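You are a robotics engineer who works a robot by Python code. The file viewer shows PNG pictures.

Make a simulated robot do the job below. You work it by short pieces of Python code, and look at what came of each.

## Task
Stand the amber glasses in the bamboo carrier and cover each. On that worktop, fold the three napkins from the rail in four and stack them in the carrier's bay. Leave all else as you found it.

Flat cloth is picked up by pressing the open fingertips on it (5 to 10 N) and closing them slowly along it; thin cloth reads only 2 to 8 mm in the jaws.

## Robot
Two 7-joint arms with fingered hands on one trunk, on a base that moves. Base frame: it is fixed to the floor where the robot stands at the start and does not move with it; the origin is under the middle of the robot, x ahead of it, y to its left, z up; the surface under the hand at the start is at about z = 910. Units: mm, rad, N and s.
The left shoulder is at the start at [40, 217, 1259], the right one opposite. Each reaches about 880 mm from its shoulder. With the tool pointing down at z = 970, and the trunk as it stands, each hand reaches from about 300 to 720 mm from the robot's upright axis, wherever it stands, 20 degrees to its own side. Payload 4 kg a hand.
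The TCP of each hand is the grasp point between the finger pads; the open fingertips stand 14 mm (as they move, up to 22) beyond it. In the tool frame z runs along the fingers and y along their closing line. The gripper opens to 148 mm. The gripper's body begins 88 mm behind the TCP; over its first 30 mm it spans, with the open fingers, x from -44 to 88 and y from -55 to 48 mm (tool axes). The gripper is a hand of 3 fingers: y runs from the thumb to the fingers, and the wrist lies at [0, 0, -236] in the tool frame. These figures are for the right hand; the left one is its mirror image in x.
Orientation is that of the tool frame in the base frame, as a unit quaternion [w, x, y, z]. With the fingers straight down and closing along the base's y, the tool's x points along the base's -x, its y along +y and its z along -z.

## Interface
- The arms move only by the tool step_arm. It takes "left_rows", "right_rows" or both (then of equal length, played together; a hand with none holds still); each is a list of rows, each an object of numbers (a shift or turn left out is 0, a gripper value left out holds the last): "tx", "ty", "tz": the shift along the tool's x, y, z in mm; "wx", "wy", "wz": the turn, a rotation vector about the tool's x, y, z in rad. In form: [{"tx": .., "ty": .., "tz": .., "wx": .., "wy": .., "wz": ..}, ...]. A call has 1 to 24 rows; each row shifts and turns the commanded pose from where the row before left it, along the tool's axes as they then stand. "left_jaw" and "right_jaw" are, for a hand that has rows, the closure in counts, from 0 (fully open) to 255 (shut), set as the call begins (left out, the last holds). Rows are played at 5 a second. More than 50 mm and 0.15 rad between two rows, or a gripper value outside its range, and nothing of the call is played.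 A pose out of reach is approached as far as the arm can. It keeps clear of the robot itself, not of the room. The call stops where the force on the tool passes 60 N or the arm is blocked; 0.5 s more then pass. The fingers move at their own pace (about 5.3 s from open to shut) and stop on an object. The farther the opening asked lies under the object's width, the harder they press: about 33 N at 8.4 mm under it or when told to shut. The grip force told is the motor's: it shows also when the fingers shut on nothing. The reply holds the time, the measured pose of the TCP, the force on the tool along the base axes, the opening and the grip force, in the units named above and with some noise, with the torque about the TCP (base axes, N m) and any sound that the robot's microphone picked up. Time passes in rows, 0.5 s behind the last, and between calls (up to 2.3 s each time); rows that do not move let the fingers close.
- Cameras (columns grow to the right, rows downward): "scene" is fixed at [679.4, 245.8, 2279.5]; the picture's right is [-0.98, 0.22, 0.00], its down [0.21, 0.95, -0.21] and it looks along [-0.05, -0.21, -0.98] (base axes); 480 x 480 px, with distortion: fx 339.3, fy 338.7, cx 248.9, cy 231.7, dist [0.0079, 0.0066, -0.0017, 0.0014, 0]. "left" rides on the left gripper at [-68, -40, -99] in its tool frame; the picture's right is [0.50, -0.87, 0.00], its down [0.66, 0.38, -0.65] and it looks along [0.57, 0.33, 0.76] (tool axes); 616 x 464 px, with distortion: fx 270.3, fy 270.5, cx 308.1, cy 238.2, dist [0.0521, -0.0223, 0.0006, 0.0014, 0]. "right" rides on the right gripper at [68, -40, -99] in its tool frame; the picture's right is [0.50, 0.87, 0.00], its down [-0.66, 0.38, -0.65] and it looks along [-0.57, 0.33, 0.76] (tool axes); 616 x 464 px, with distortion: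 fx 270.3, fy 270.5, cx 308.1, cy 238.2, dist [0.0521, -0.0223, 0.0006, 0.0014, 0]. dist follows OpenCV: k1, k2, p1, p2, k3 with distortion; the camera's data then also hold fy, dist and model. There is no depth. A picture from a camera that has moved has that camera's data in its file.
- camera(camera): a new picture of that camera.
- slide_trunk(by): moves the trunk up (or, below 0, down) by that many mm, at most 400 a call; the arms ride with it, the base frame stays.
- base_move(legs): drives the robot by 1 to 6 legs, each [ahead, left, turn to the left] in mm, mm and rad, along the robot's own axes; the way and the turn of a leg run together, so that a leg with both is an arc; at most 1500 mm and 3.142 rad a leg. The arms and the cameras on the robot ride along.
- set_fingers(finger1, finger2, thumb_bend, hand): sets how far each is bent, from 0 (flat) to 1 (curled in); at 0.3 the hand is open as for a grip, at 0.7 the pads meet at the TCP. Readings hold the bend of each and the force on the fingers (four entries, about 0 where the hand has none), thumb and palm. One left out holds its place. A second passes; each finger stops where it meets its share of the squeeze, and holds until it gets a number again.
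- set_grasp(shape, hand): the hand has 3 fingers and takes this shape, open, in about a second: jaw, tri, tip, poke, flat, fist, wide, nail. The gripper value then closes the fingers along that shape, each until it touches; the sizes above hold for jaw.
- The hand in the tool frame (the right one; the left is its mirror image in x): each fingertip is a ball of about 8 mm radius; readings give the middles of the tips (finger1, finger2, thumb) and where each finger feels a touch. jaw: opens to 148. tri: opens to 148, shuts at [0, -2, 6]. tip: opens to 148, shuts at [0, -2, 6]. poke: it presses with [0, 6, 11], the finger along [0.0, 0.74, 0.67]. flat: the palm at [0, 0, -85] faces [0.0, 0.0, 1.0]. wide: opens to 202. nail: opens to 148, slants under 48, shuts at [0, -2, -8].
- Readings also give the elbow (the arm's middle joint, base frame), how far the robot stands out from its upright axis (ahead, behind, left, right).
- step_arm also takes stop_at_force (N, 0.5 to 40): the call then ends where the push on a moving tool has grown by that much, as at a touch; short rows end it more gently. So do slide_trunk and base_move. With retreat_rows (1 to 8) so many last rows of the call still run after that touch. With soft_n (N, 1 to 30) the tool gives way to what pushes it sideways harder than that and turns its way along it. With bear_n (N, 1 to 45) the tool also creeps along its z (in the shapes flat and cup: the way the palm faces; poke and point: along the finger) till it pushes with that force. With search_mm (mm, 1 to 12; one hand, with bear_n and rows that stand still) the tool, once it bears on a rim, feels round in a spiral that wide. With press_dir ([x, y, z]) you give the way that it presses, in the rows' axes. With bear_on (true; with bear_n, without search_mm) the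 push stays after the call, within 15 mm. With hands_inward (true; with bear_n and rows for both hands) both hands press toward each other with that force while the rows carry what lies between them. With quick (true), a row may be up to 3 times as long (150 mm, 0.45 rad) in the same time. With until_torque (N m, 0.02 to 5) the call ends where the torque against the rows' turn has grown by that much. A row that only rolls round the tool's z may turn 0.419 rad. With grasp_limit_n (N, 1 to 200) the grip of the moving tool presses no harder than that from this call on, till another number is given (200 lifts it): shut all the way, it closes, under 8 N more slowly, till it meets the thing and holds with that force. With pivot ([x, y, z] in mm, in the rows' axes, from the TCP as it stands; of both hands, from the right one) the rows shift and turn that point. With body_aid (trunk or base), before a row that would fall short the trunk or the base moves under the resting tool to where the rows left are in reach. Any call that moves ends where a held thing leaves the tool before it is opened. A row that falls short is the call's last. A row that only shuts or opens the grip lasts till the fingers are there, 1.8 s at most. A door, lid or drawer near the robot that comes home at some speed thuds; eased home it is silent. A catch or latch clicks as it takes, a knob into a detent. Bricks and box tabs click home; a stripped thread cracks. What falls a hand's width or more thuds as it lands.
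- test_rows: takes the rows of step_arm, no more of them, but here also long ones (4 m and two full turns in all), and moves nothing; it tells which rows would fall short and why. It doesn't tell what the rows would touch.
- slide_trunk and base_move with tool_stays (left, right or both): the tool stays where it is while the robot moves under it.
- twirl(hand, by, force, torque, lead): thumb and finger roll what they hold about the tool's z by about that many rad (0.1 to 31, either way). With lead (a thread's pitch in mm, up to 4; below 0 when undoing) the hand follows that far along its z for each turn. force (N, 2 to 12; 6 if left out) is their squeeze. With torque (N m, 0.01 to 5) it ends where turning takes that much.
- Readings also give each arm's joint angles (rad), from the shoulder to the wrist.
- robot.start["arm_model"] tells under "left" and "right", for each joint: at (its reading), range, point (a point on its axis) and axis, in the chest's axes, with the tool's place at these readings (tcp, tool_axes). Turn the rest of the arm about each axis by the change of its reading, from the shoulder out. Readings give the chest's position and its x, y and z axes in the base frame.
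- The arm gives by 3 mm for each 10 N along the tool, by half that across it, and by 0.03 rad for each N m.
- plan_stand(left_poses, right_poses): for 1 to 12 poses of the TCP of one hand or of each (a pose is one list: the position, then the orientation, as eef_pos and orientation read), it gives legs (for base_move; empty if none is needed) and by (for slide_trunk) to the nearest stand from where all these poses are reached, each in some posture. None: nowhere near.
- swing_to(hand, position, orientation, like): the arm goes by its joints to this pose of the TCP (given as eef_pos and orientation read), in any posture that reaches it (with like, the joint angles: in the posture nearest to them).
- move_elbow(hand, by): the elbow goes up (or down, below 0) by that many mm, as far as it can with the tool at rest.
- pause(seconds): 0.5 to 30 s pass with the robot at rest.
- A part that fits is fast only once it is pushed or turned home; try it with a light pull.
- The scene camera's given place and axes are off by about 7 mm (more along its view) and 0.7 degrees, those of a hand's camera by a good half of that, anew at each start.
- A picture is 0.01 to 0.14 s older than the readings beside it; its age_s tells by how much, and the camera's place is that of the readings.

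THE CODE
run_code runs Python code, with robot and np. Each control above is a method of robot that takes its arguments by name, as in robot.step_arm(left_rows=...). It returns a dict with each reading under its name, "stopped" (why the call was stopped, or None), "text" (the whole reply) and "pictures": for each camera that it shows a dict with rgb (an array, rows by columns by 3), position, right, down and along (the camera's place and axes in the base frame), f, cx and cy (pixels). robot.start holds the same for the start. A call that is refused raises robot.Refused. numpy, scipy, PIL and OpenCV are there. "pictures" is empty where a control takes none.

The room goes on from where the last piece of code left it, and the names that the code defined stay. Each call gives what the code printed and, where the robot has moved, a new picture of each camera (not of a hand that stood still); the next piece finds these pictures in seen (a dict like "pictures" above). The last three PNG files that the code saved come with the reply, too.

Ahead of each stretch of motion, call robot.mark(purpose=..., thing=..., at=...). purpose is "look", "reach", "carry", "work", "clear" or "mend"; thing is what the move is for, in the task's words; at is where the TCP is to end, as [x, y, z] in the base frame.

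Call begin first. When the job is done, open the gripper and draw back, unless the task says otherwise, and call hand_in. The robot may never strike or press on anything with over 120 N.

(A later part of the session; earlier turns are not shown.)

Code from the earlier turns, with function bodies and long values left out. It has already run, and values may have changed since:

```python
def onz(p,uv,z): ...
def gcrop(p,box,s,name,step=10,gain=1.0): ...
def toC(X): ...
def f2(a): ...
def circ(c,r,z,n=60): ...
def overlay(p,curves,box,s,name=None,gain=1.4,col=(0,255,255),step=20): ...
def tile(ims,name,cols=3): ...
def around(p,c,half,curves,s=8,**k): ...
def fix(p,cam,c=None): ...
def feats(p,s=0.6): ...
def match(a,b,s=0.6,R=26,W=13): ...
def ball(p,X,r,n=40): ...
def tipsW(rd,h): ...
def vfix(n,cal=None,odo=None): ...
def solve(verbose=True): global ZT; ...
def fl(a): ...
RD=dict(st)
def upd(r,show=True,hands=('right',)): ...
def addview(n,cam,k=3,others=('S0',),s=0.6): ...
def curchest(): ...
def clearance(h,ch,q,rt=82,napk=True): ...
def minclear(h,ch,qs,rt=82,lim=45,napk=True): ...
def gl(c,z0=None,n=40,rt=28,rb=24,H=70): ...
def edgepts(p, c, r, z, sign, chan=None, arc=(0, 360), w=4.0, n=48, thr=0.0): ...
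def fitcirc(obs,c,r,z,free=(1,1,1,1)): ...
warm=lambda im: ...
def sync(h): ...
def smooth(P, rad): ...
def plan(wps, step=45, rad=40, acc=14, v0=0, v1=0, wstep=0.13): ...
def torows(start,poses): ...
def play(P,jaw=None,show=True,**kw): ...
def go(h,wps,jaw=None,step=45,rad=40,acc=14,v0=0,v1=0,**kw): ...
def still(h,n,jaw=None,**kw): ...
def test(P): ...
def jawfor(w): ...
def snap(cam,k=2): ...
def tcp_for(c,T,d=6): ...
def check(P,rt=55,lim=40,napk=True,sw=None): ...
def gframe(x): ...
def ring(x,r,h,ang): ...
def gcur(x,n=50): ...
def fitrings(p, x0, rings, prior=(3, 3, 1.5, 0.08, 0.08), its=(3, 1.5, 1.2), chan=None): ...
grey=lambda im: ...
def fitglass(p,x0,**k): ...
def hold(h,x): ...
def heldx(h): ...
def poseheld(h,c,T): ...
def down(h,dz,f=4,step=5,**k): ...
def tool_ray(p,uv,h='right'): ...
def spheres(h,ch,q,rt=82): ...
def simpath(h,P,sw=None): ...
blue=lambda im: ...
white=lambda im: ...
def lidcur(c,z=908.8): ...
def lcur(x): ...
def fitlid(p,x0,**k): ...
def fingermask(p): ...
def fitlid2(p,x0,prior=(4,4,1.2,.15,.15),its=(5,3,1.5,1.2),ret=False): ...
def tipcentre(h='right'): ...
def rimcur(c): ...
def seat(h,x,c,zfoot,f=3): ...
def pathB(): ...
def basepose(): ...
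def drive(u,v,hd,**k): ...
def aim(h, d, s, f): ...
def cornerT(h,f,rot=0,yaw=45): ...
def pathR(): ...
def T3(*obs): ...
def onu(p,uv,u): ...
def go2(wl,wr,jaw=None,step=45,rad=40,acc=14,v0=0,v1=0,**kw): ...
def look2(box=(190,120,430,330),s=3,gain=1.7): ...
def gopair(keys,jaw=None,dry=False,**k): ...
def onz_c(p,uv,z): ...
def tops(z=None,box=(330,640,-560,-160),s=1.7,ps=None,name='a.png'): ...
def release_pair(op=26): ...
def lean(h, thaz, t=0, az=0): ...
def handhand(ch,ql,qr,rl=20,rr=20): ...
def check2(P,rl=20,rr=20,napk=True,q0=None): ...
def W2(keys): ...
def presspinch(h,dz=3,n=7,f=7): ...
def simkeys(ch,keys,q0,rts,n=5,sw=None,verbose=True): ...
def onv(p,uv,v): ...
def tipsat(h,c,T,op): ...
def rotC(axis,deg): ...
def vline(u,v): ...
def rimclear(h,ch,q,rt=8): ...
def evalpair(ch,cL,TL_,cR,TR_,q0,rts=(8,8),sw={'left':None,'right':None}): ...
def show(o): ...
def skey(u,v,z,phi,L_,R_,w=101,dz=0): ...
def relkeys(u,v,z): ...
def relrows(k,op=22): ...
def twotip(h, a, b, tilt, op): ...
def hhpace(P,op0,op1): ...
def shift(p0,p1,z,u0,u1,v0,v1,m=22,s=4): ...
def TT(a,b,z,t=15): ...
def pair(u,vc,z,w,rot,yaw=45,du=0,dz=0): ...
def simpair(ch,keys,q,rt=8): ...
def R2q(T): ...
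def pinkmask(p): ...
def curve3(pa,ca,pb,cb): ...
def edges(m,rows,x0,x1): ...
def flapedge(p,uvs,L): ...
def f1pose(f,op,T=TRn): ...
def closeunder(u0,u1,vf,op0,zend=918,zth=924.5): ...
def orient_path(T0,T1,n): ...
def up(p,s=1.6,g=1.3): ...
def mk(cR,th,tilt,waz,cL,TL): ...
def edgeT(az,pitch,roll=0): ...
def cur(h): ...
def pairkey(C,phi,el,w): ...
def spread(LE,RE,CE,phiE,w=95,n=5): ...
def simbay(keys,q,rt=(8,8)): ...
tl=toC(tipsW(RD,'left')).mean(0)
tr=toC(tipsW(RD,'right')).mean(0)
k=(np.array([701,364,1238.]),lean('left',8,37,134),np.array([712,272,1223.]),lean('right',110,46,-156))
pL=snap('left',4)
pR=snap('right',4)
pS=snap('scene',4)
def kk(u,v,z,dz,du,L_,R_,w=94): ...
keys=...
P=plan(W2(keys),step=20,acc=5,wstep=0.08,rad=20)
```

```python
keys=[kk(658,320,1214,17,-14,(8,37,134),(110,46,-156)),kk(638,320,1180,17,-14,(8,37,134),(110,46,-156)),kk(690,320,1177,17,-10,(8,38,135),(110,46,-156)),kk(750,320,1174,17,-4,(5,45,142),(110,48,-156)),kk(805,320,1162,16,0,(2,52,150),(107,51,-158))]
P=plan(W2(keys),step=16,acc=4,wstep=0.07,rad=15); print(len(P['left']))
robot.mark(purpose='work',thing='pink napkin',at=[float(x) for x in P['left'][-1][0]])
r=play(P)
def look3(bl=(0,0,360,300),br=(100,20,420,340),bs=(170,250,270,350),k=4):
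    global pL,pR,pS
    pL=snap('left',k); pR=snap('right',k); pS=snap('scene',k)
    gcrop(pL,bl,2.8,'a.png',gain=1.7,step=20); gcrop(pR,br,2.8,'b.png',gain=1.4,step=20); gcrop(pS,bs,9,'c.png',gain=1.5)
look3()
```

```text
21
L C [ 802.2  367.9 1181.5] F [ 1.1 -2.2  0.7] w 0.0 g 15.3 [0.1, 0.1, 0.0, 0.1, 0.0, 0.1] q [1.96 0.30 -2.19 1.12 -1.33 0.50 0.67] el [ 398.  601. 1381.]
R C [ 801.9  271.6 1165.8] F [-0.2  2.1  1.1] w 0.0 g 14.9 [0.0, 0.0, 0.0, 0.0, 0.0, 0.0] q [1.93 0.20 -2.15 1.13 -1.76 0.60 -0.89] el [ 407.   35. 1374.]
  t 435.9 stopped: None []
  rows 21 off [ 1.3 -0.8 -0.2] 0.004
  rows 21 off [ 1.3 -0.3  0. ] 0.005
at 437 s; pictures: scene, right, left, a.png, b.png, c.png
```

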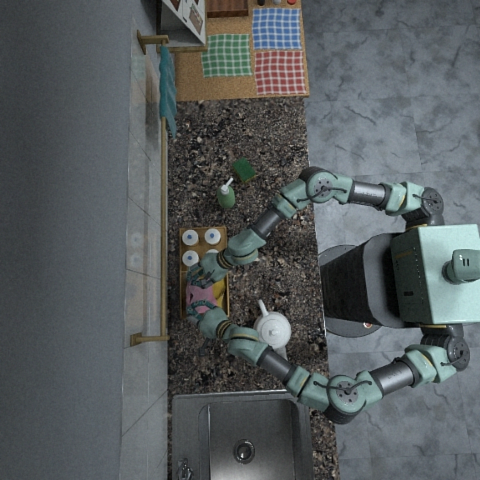

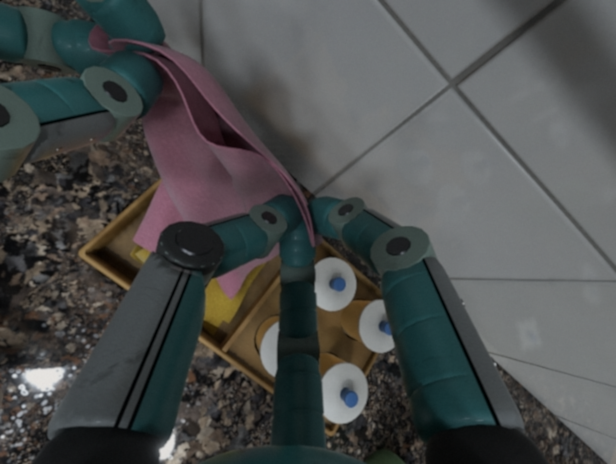

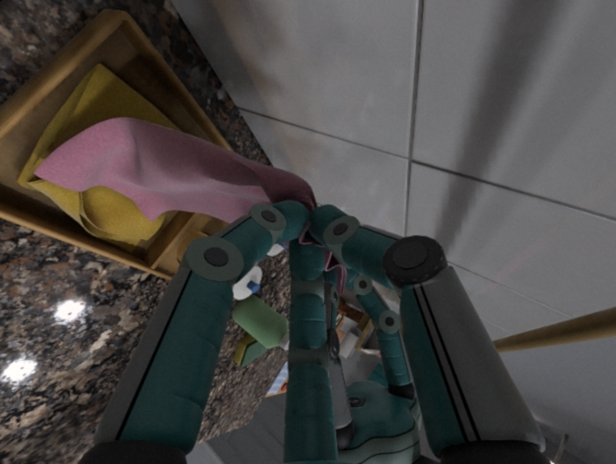

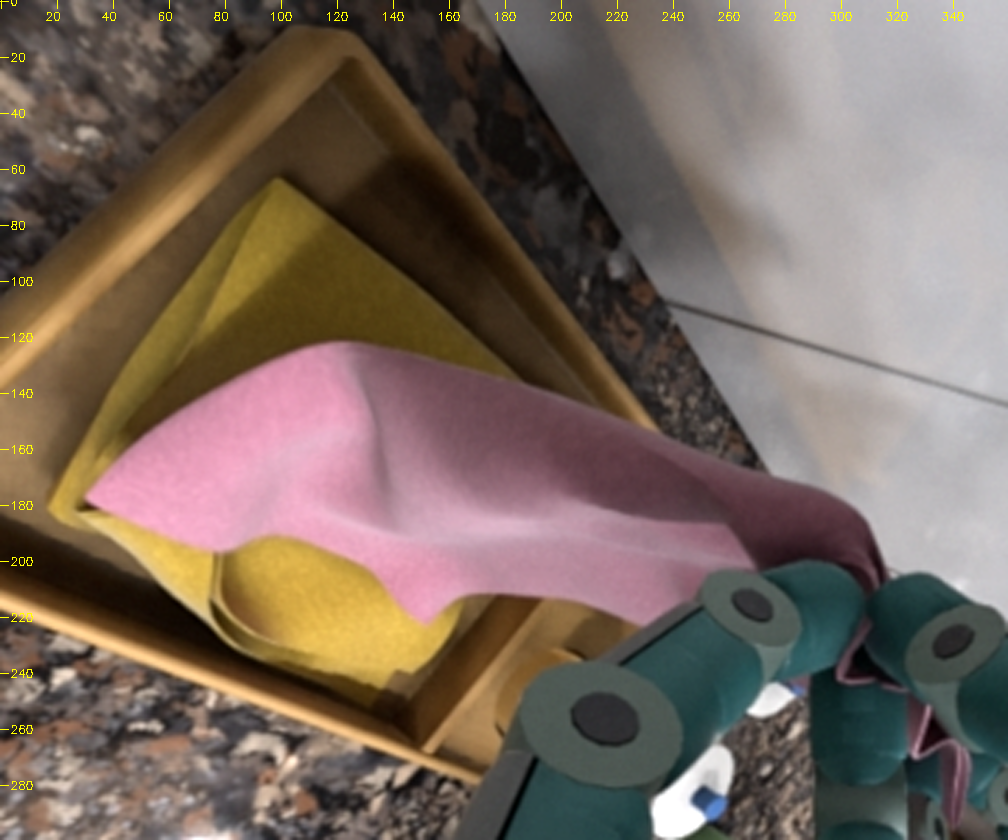

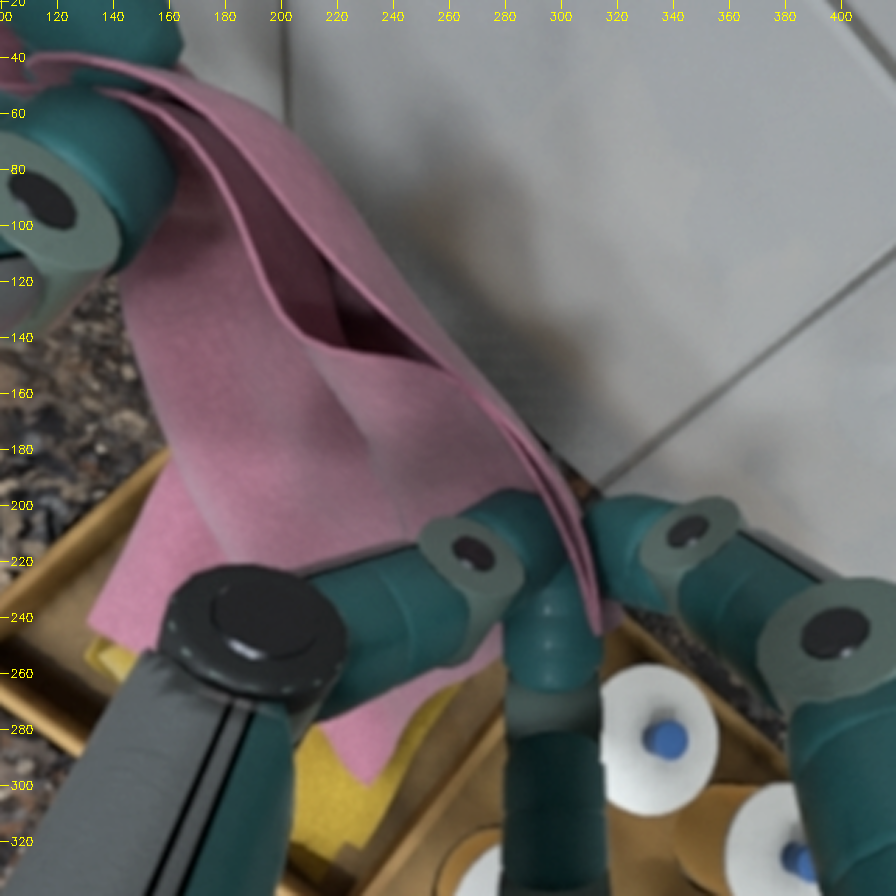

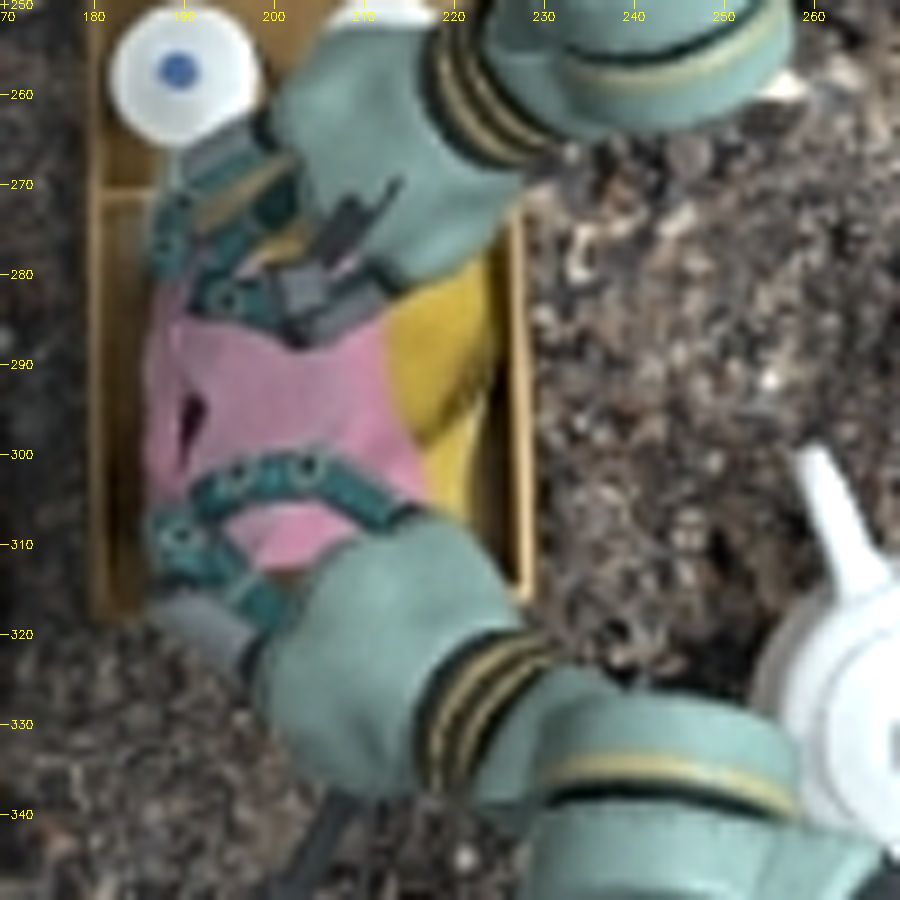

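```python
gcrop(pL,(0,130,190,290),5.2,'a.png',gain=1.6,step=10); gcrop(pR,(80,190,300,360),4.6,'b.png',gain=1.4,step=10)
T3((pL,(30.5,177)),(pR,(132,243)));T3((pL,(151,222)),(pR,(231,300)));T3((pL,(77,196)),(pS,(216.5,298.5)))
for nm,uv,z in[('Ylow corner',(17,181),920),('Yright',(135,247),922),('curl top',(78,215),945),('curl',(90,232),930),('kink',(120,122),945),('Yfar',(99,63),925)]: print(nm,toC(onz(pL,uv,z)))
print(toC(pL['position']),toC(pR['position']))
tops(930,(680,920,200,420),2.4,name='c.png')
```

```text
[738.8 371.2 946.6] [0.1 0.1]
[753.5 248.2 923.3] [0.6 0.6]
[743.8 334.7 941.3] [1.8 1.8]
Ylow corner [727.4 365.9 920. ]
Yright [718.5 241.6 922. ]
curl top [727.9 325.9 945. ]
curl [715.1 298.6 930. ]
kink [818.5 353.1 945. ]
Yfar [847.4 385.1 925. ]
[ 776.4  480.1 1238.9] [ 763.1  288.5 1283.5]
at 437 s; pictures: a.png, b.png, c.png
```

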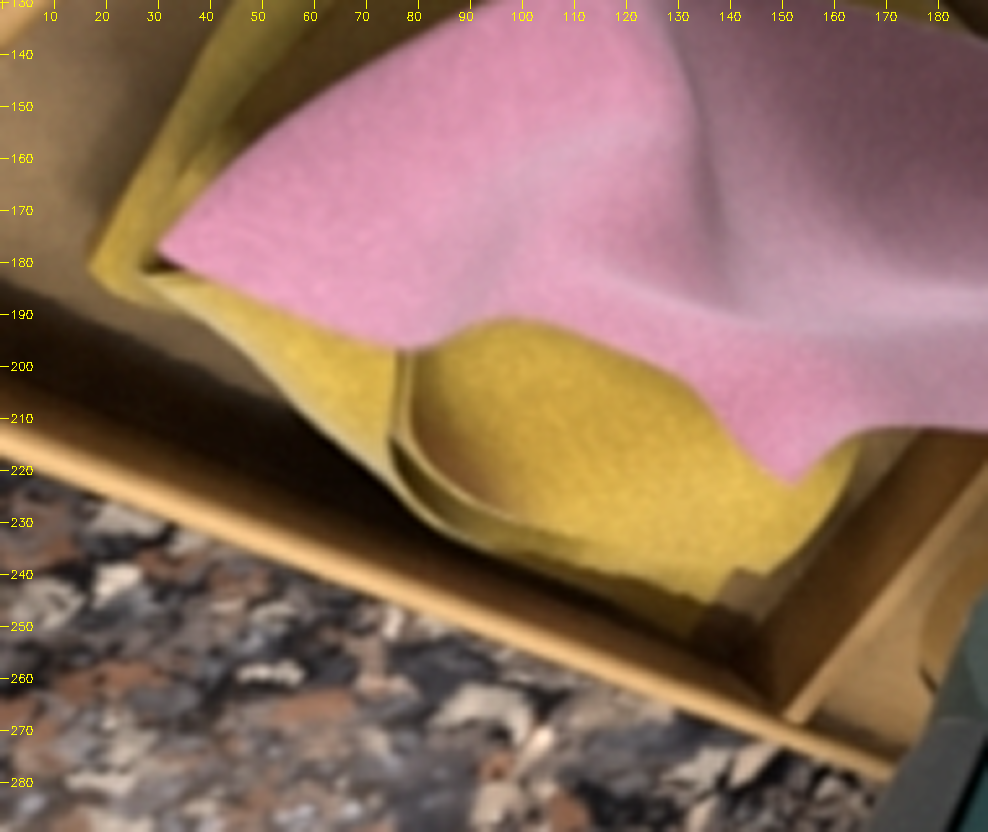

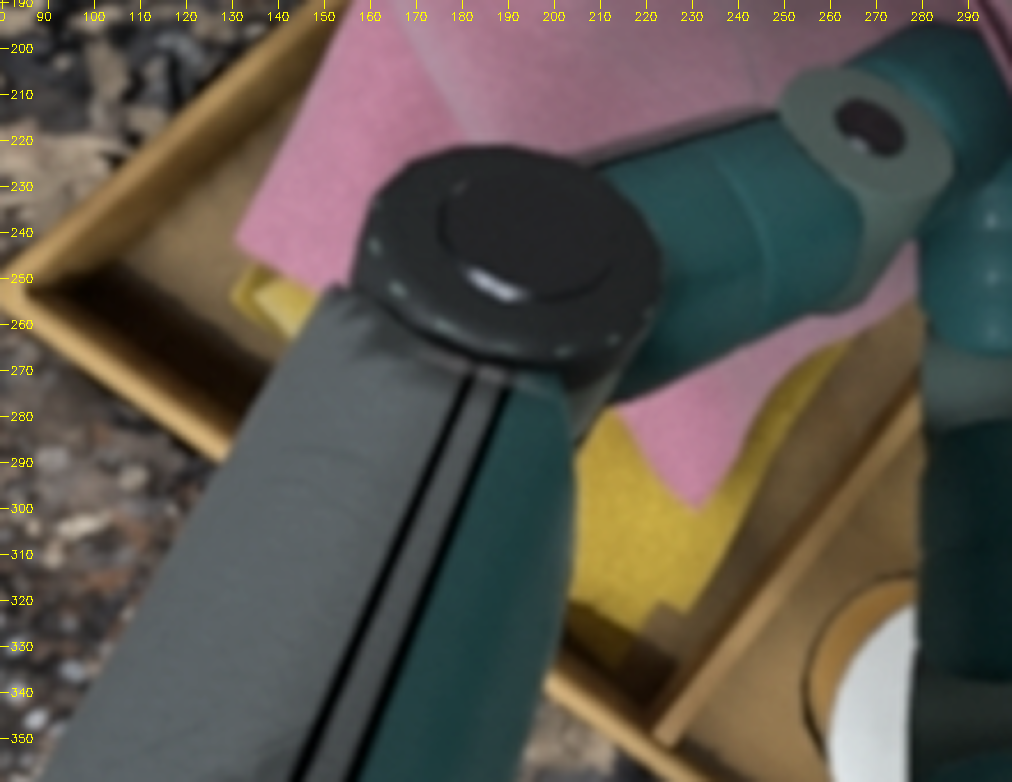

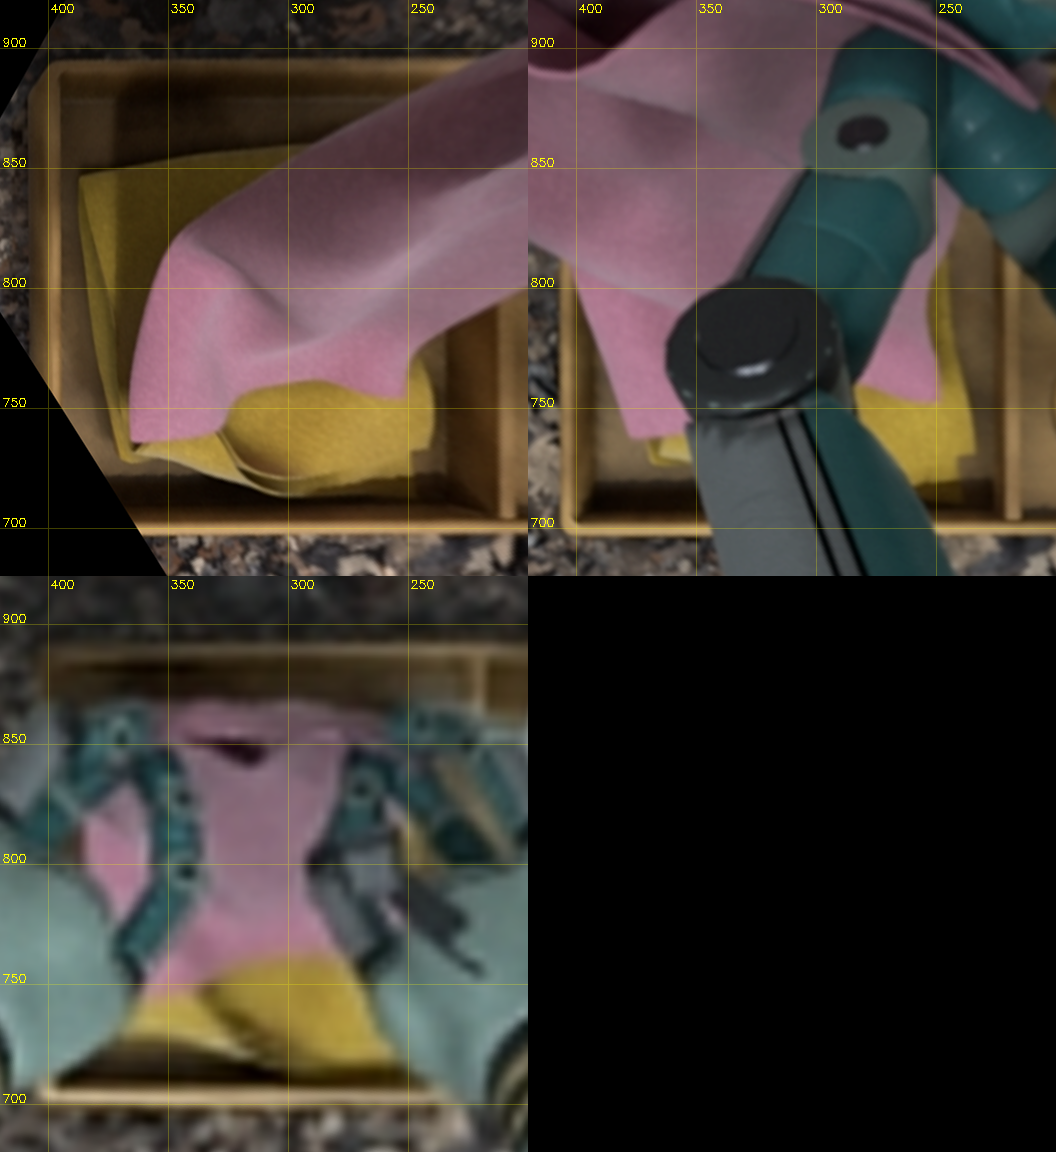

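```python
keys=[kk(765,320,1172,17,-3,(4,47,144),(109,49,-156)),kk(720,320,1195,17,-9,(7,40,137),(110,47,-156)),kk(692,320,1212,17,-14,(8,37,134),(110,46,-156))]
P=plan(W2(keys),step=16,acc=4,wstep=0.07,rad=15); print(len(P['left']))
robot.mark(purpose='mend',thing='pink napkin',at=[float(x) for x in P['left'][-1][0]])
r=play(P)
look3(bl=(60,0,400,300))
```

```text
13
L C [ 676.1  367.3 1233.1] F [ 1.4 -2.3  0.3] w 0.0 g 14.7 [0.0, 0.0, 0.0, 0.0, 0.1, 0.0] q [2.20 0.41 -2.16 1.38 -1.15 0.90 0.63] el [ 351.  640. 1449.]
R C [ 688.6  272.4 1215.8] F [0.  1.6 0.3] w 0.0 g 14.7 [0.0, 0.0, 0.0, 0.0, 0.0, 0.1] q [2.21 0.31 -2.20 1.60 -1.84 0.72 -0.66] el [ 356.   -7. 1459.]
  t 440.6 stopped: None []
  rows 13 off [ 0.6 -1.  -0.7] 0.002
  rows 13 off [ 0.6 -0.2 -0.4] 0.007
at 442 s; pictures: scene, right, left, a.png, b.png, c.png
```

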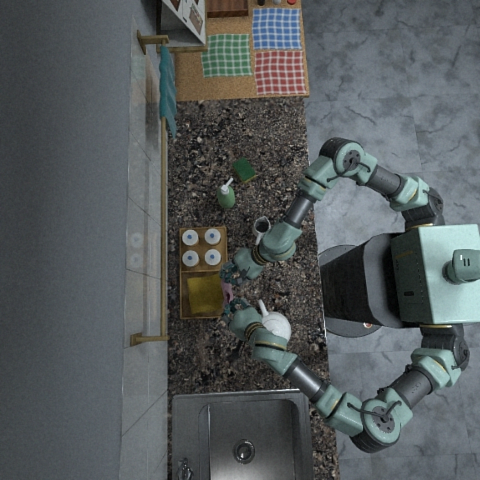

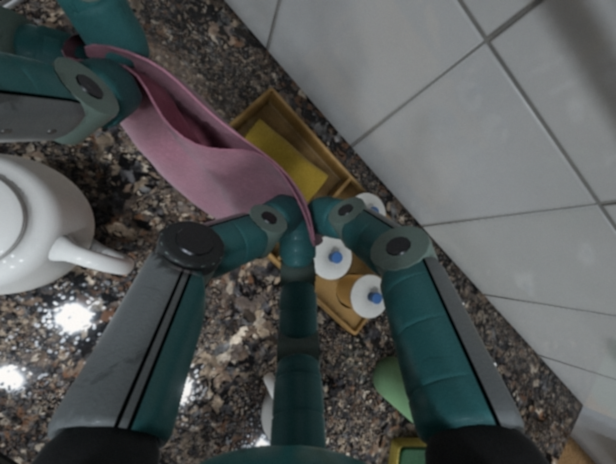

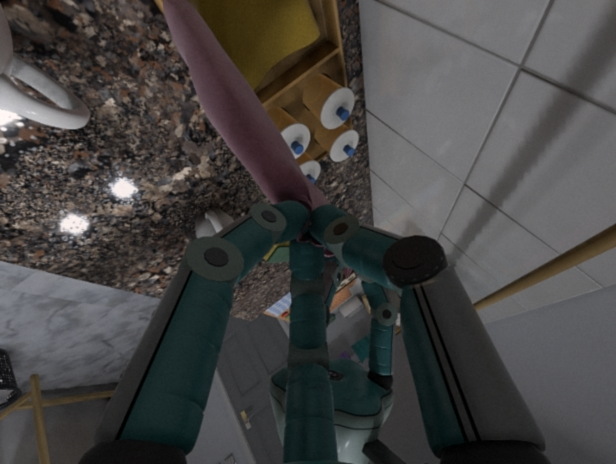

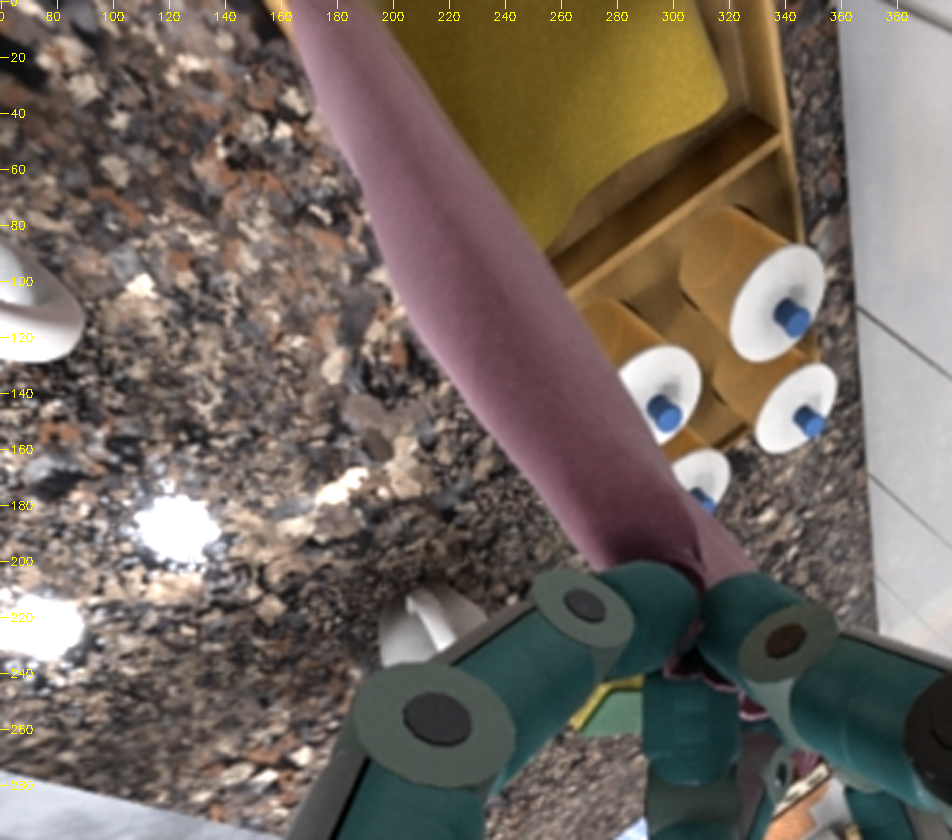

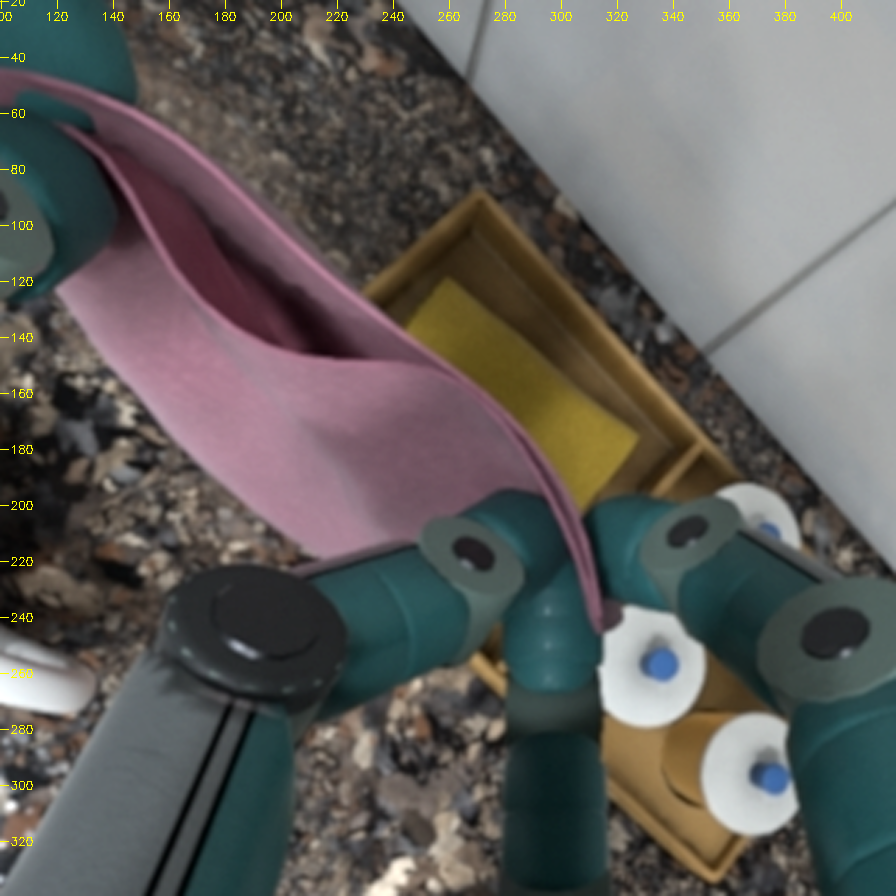

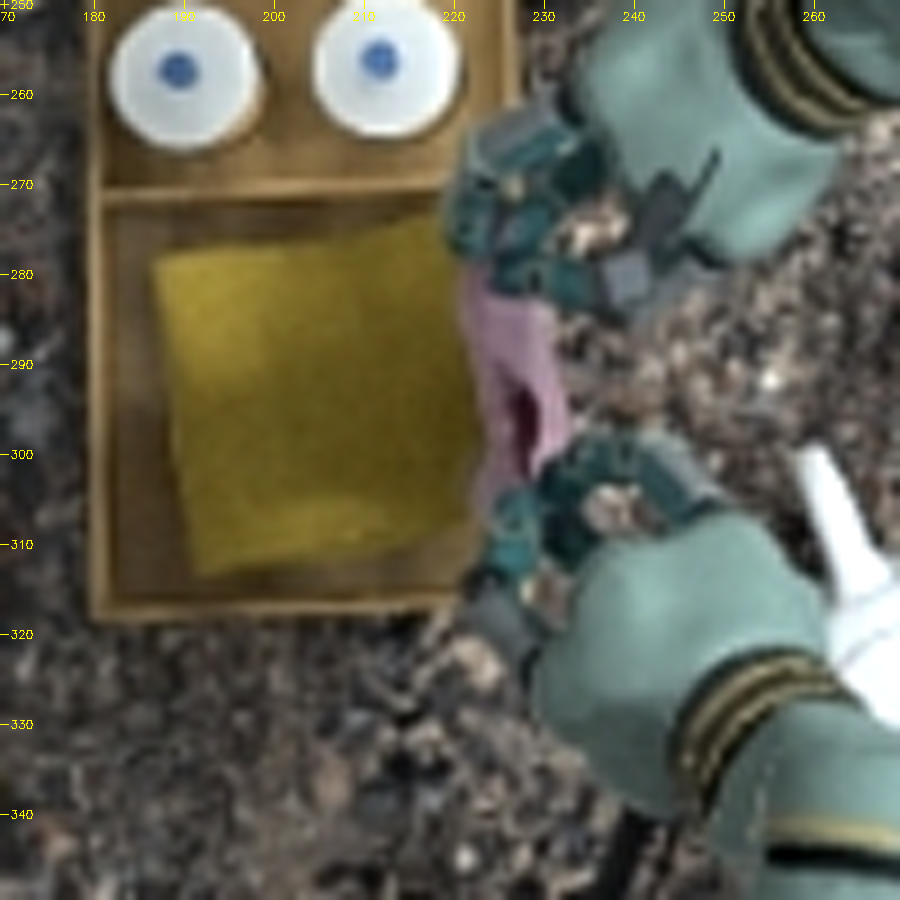

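```python
keys=[kk(700,317,1204,19,-14,(8,37,134),(110,46,-156)),kk(704,314,1180,21,-14,(8,38,135),(110,46,-156)),kk(745,315,1178,21,-7,(5,45,142),(110,48,-156)),kk(790,317,1167,20,-2,(2,52,150),(107,51,-158))]
P=plan(W2(keys),step=13,acc=4,wstep=0.06,rad=8); print(len(P['left']))
robot.mark(purpose='work',thing='pink napkin',at=[float(x) for x in P['left'][-1][0]])
r=play(P)
look3()
```

```text
14
L C [ 785.   364.8 1189.9] F [ 1.  -2.2  0.8] w 0.0 g 15.6 [0.0, 0.0, 0.0, 0.1, 0.0, 0.0] q [2.03 0.31 -2.25 1.22 -1.38 0.46 0.81] el [ 389.  606. 1402.]
R C [ 786.6  269.4 1171. ] F [-0.2  1.9  0.4] w 0.0 g 14.8 [0.0, 0.0, 0.0, 0.1, 0.1, 0.1] q [1.98 0.23 -2.17 1.23 -1.82 0.60 -0.78] el [ 401.   24. 1388.]
  t 445.0 stopped: None []
  rows 14 off [ 1.1 -0.5 -0.8] 0.007
  rows 14 off [0.9 0.  0.2] 0.005
at 445 s; pictures: scene, right, left, a.png, b.png, c.png
```

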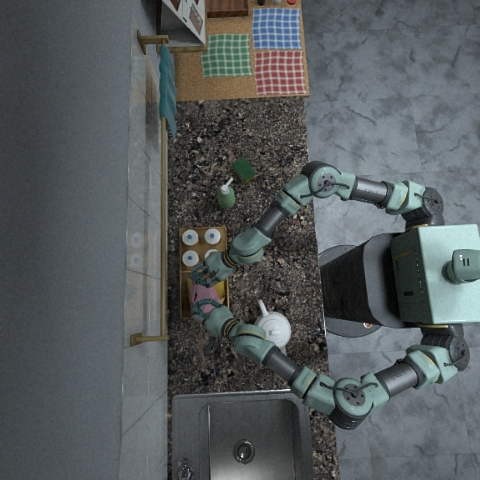

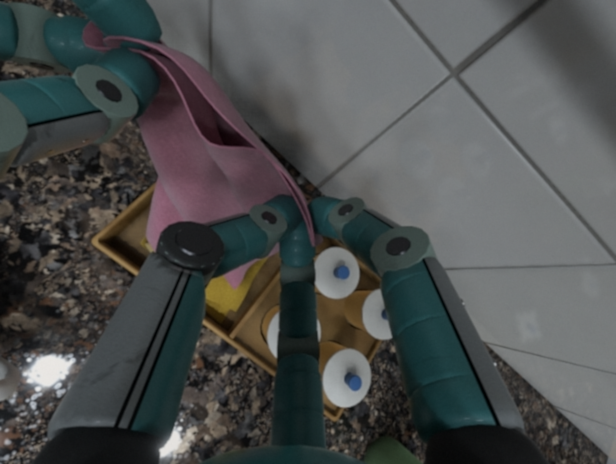

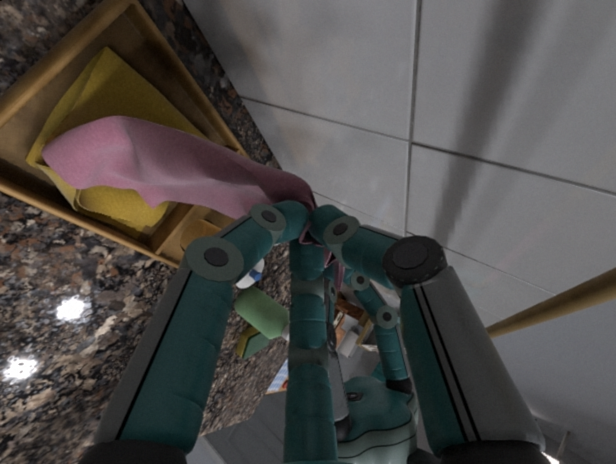

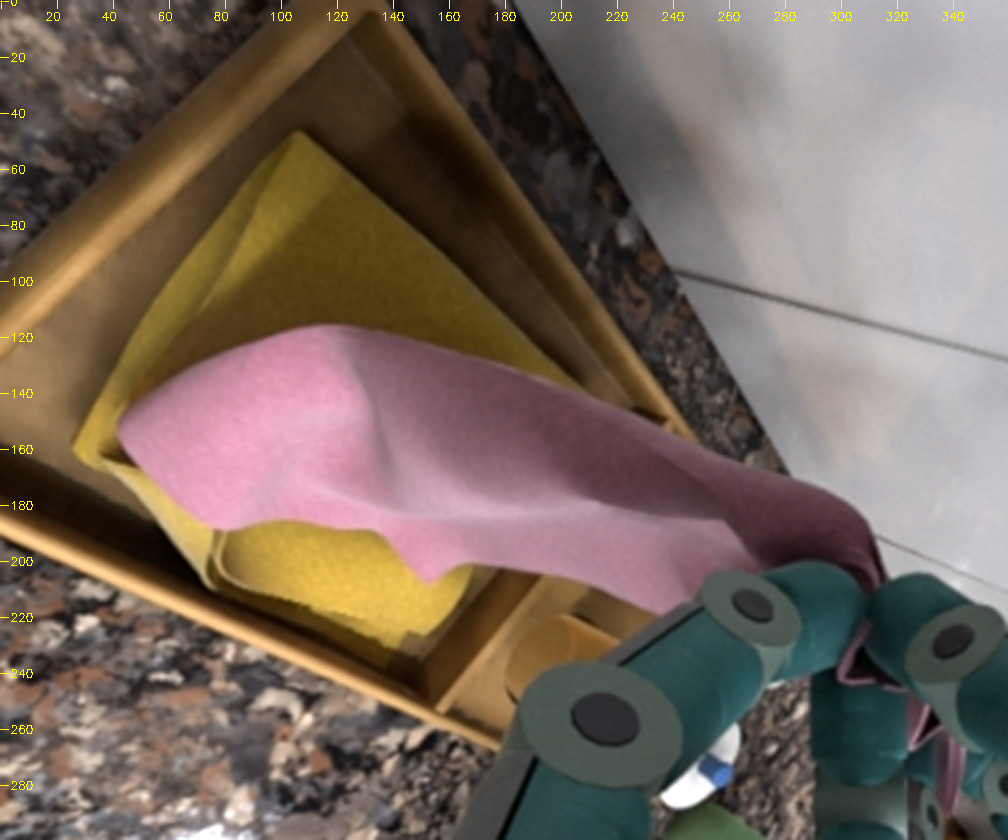

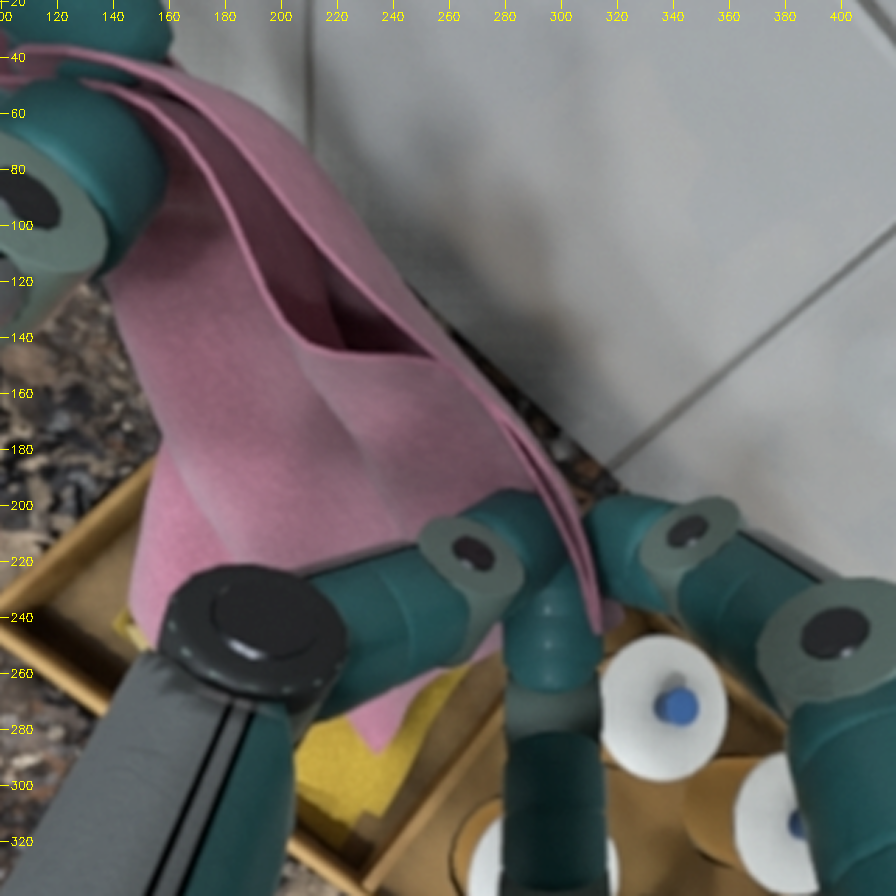

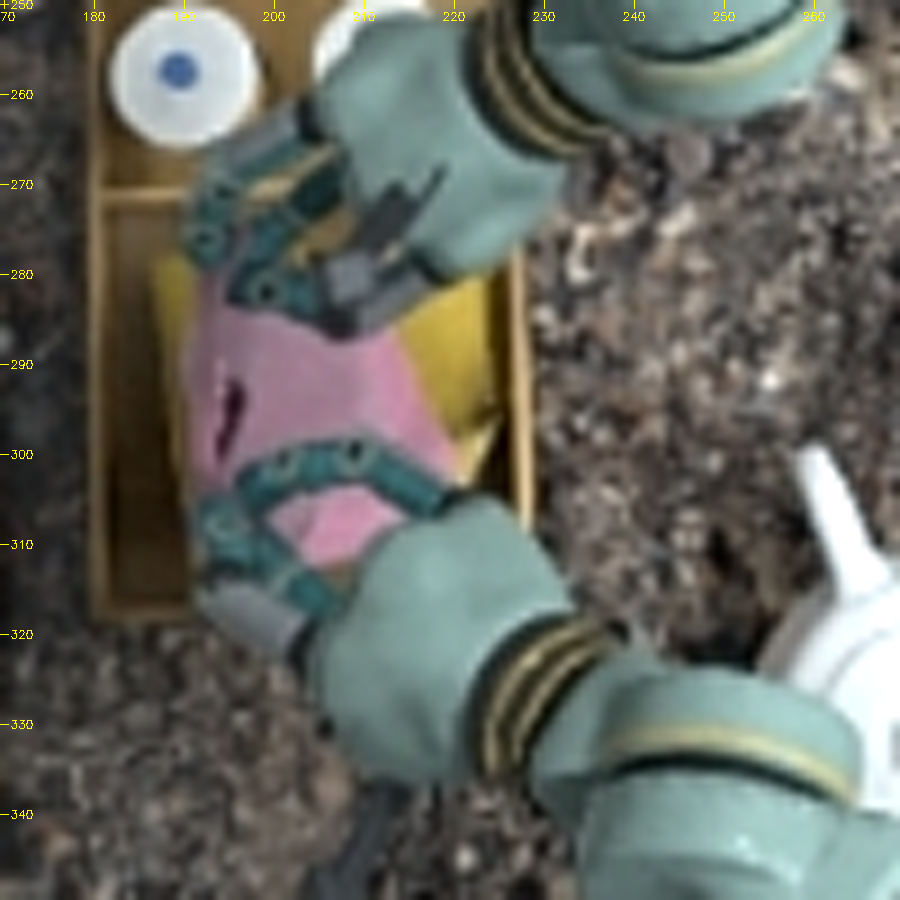

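```python
gcrop(pL,(0,100,190,260),5.2,'a.png',gain=1.6,step=10); gcrop(pR,(80,190,300,360),4.6,'b.png',gain=1.4,step=10)
T3((pL,(43,153)),(pR,(146.5,235)));T3((pL,(153,207)),(pR,(234,289)));T3((pL,(78,189)),(pS,(220,299.5)));T3((pL,(76,208)),(pS,(225,296.5)))
for nm,uv,z in[('Ylow corner',(26,160),920),('curl left',(37,162),932)]: print(nm,toC(onz(pL,uv,z)))
tops(935,(680,920,200,420),2.4,name='c.png')
```

```text
[739.8 368.  938. ] [1.7 1.7]
[751.7 251.6 923.5] [1.7 1.7]
[731.1 338.5 954.1] [0.2 0.2]
[713.3 327.2 948.8] [1.8 1.8]
Ylow corner [728.1 366.4 920. ]
curl left [732.2 364.4 932. ]
at 445 s; pictures: a.png, b.png, c.png
```

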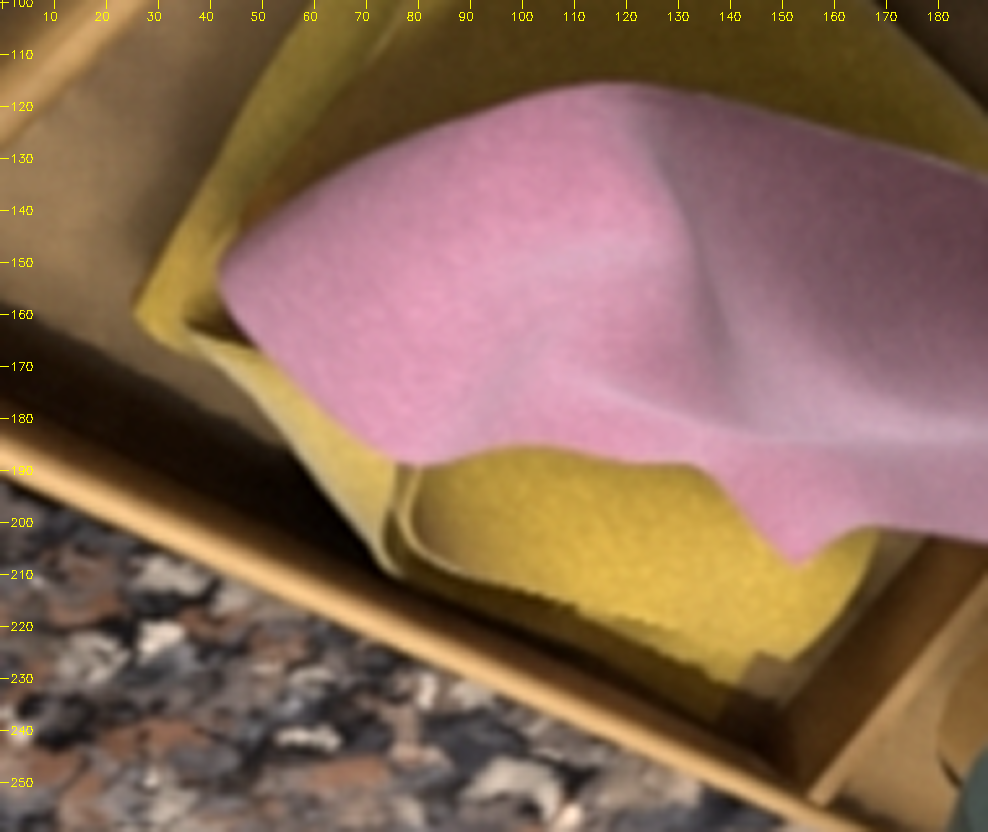

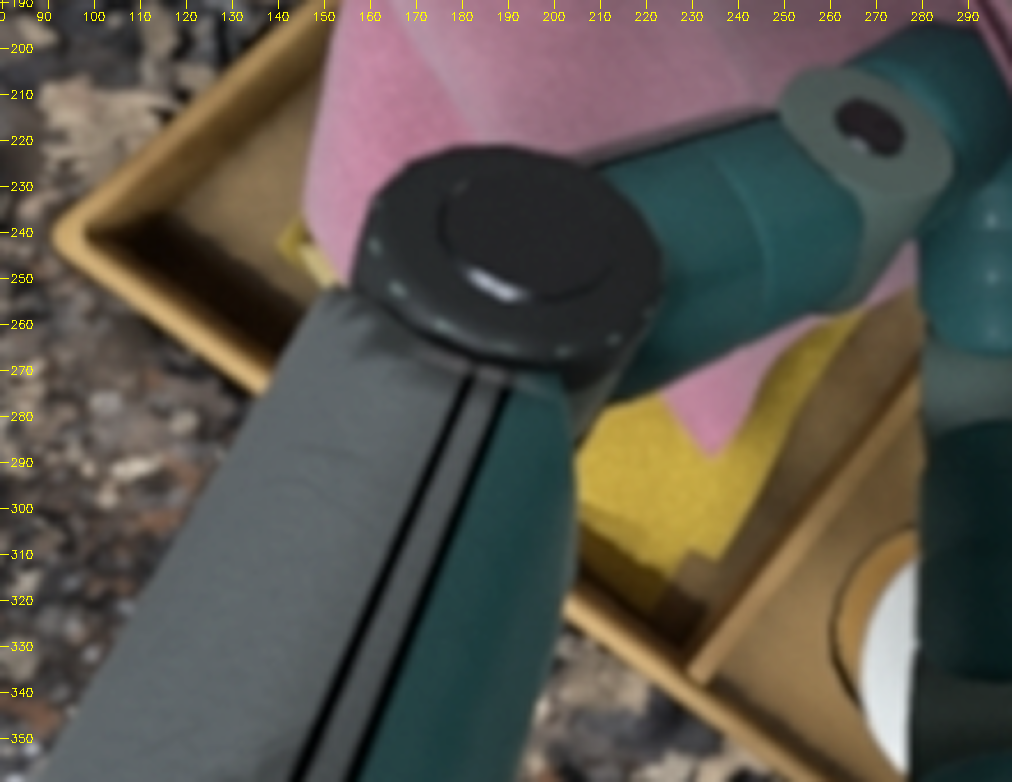

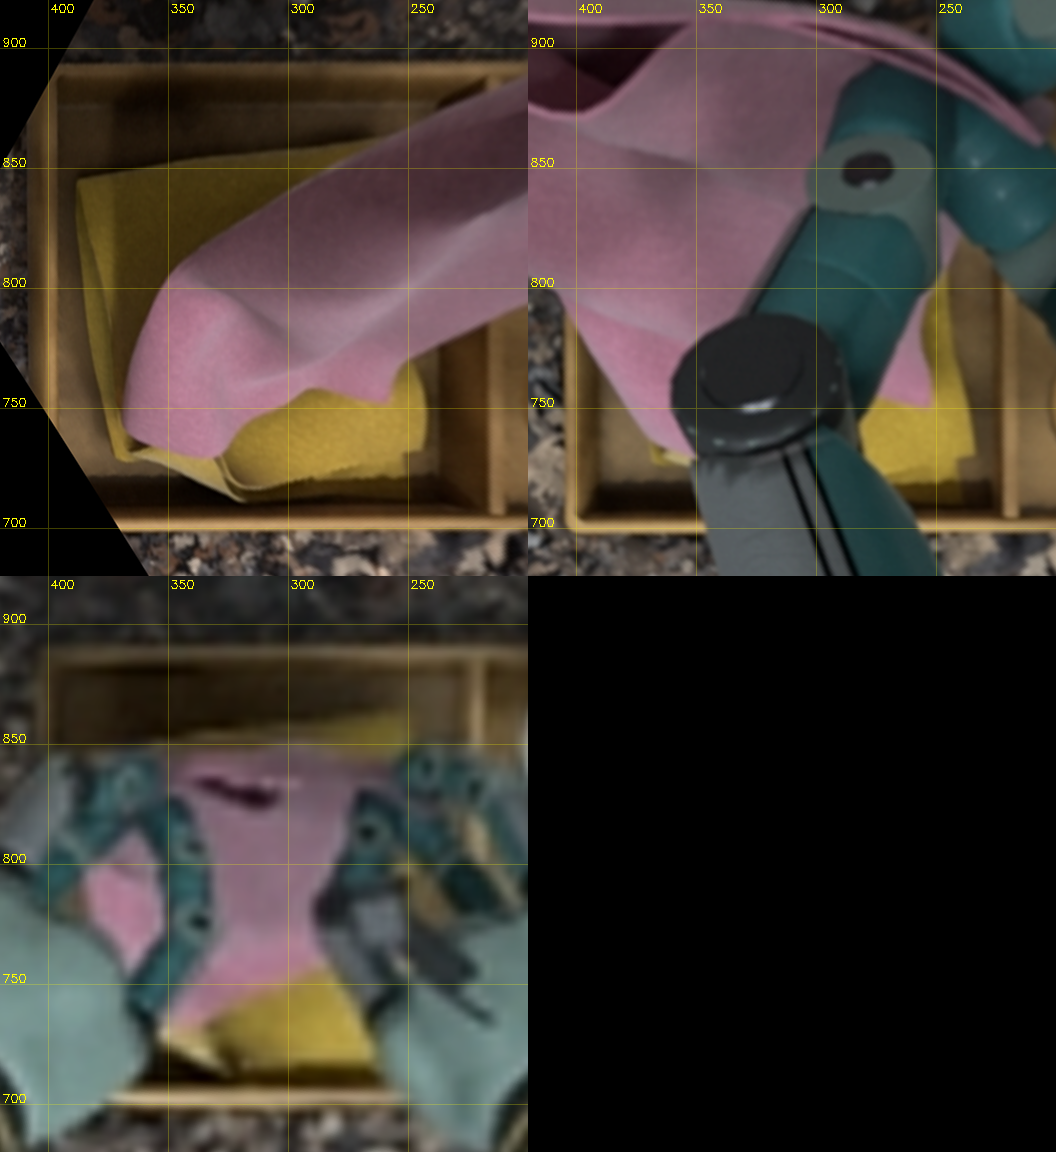

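```python
keys=[kk(778,317,1195,19,-4,(3,50,147),(108,50,-157)),kk(745,316,1216,18,-8,(6,44,140),(110,48,-156))]
P=plan(W2(keys),step=16,acc=5,wstep=0.07,rad=20); print(len(P['left']))
robot.mark(purpose='mend',thing='pink napkin',at=[float(x) for x in P['left'][-1][0]])
r=play(P)
look3()
```

```text
8
L C [ 734.9  363.9 1237.9] F [ 1.8 -2.9  0.5] w 0.0 g 15.3 [0.1, 0.1, 0.0, 0.1, 0.0, 0.0] q [2.10 0.37 -2.11 1.23 -1.19 0.81 0.57] el [ 371.  625. 1426.]
R C [ 741.8  267.6 1220.1] F [-0.2  1.6  0.7] w 0.0 g 15.1 [0.0, 0.0, 0.1, 0.0, 0.0, 0.1] q [2.12 0.28 -2.17 1.38 -1.72 0.70 -0.88] el [ 375.    7. 1435.]
  t 447.6 stopped: None []
  rows 8 off [ 1.1 -0.8 -0.4] 0.005
  rows 8 off [ 0.9 -0.6  0.1] 0.004
at 449 s; pictures: scene, right, left, a.png, b.png, c.png
```

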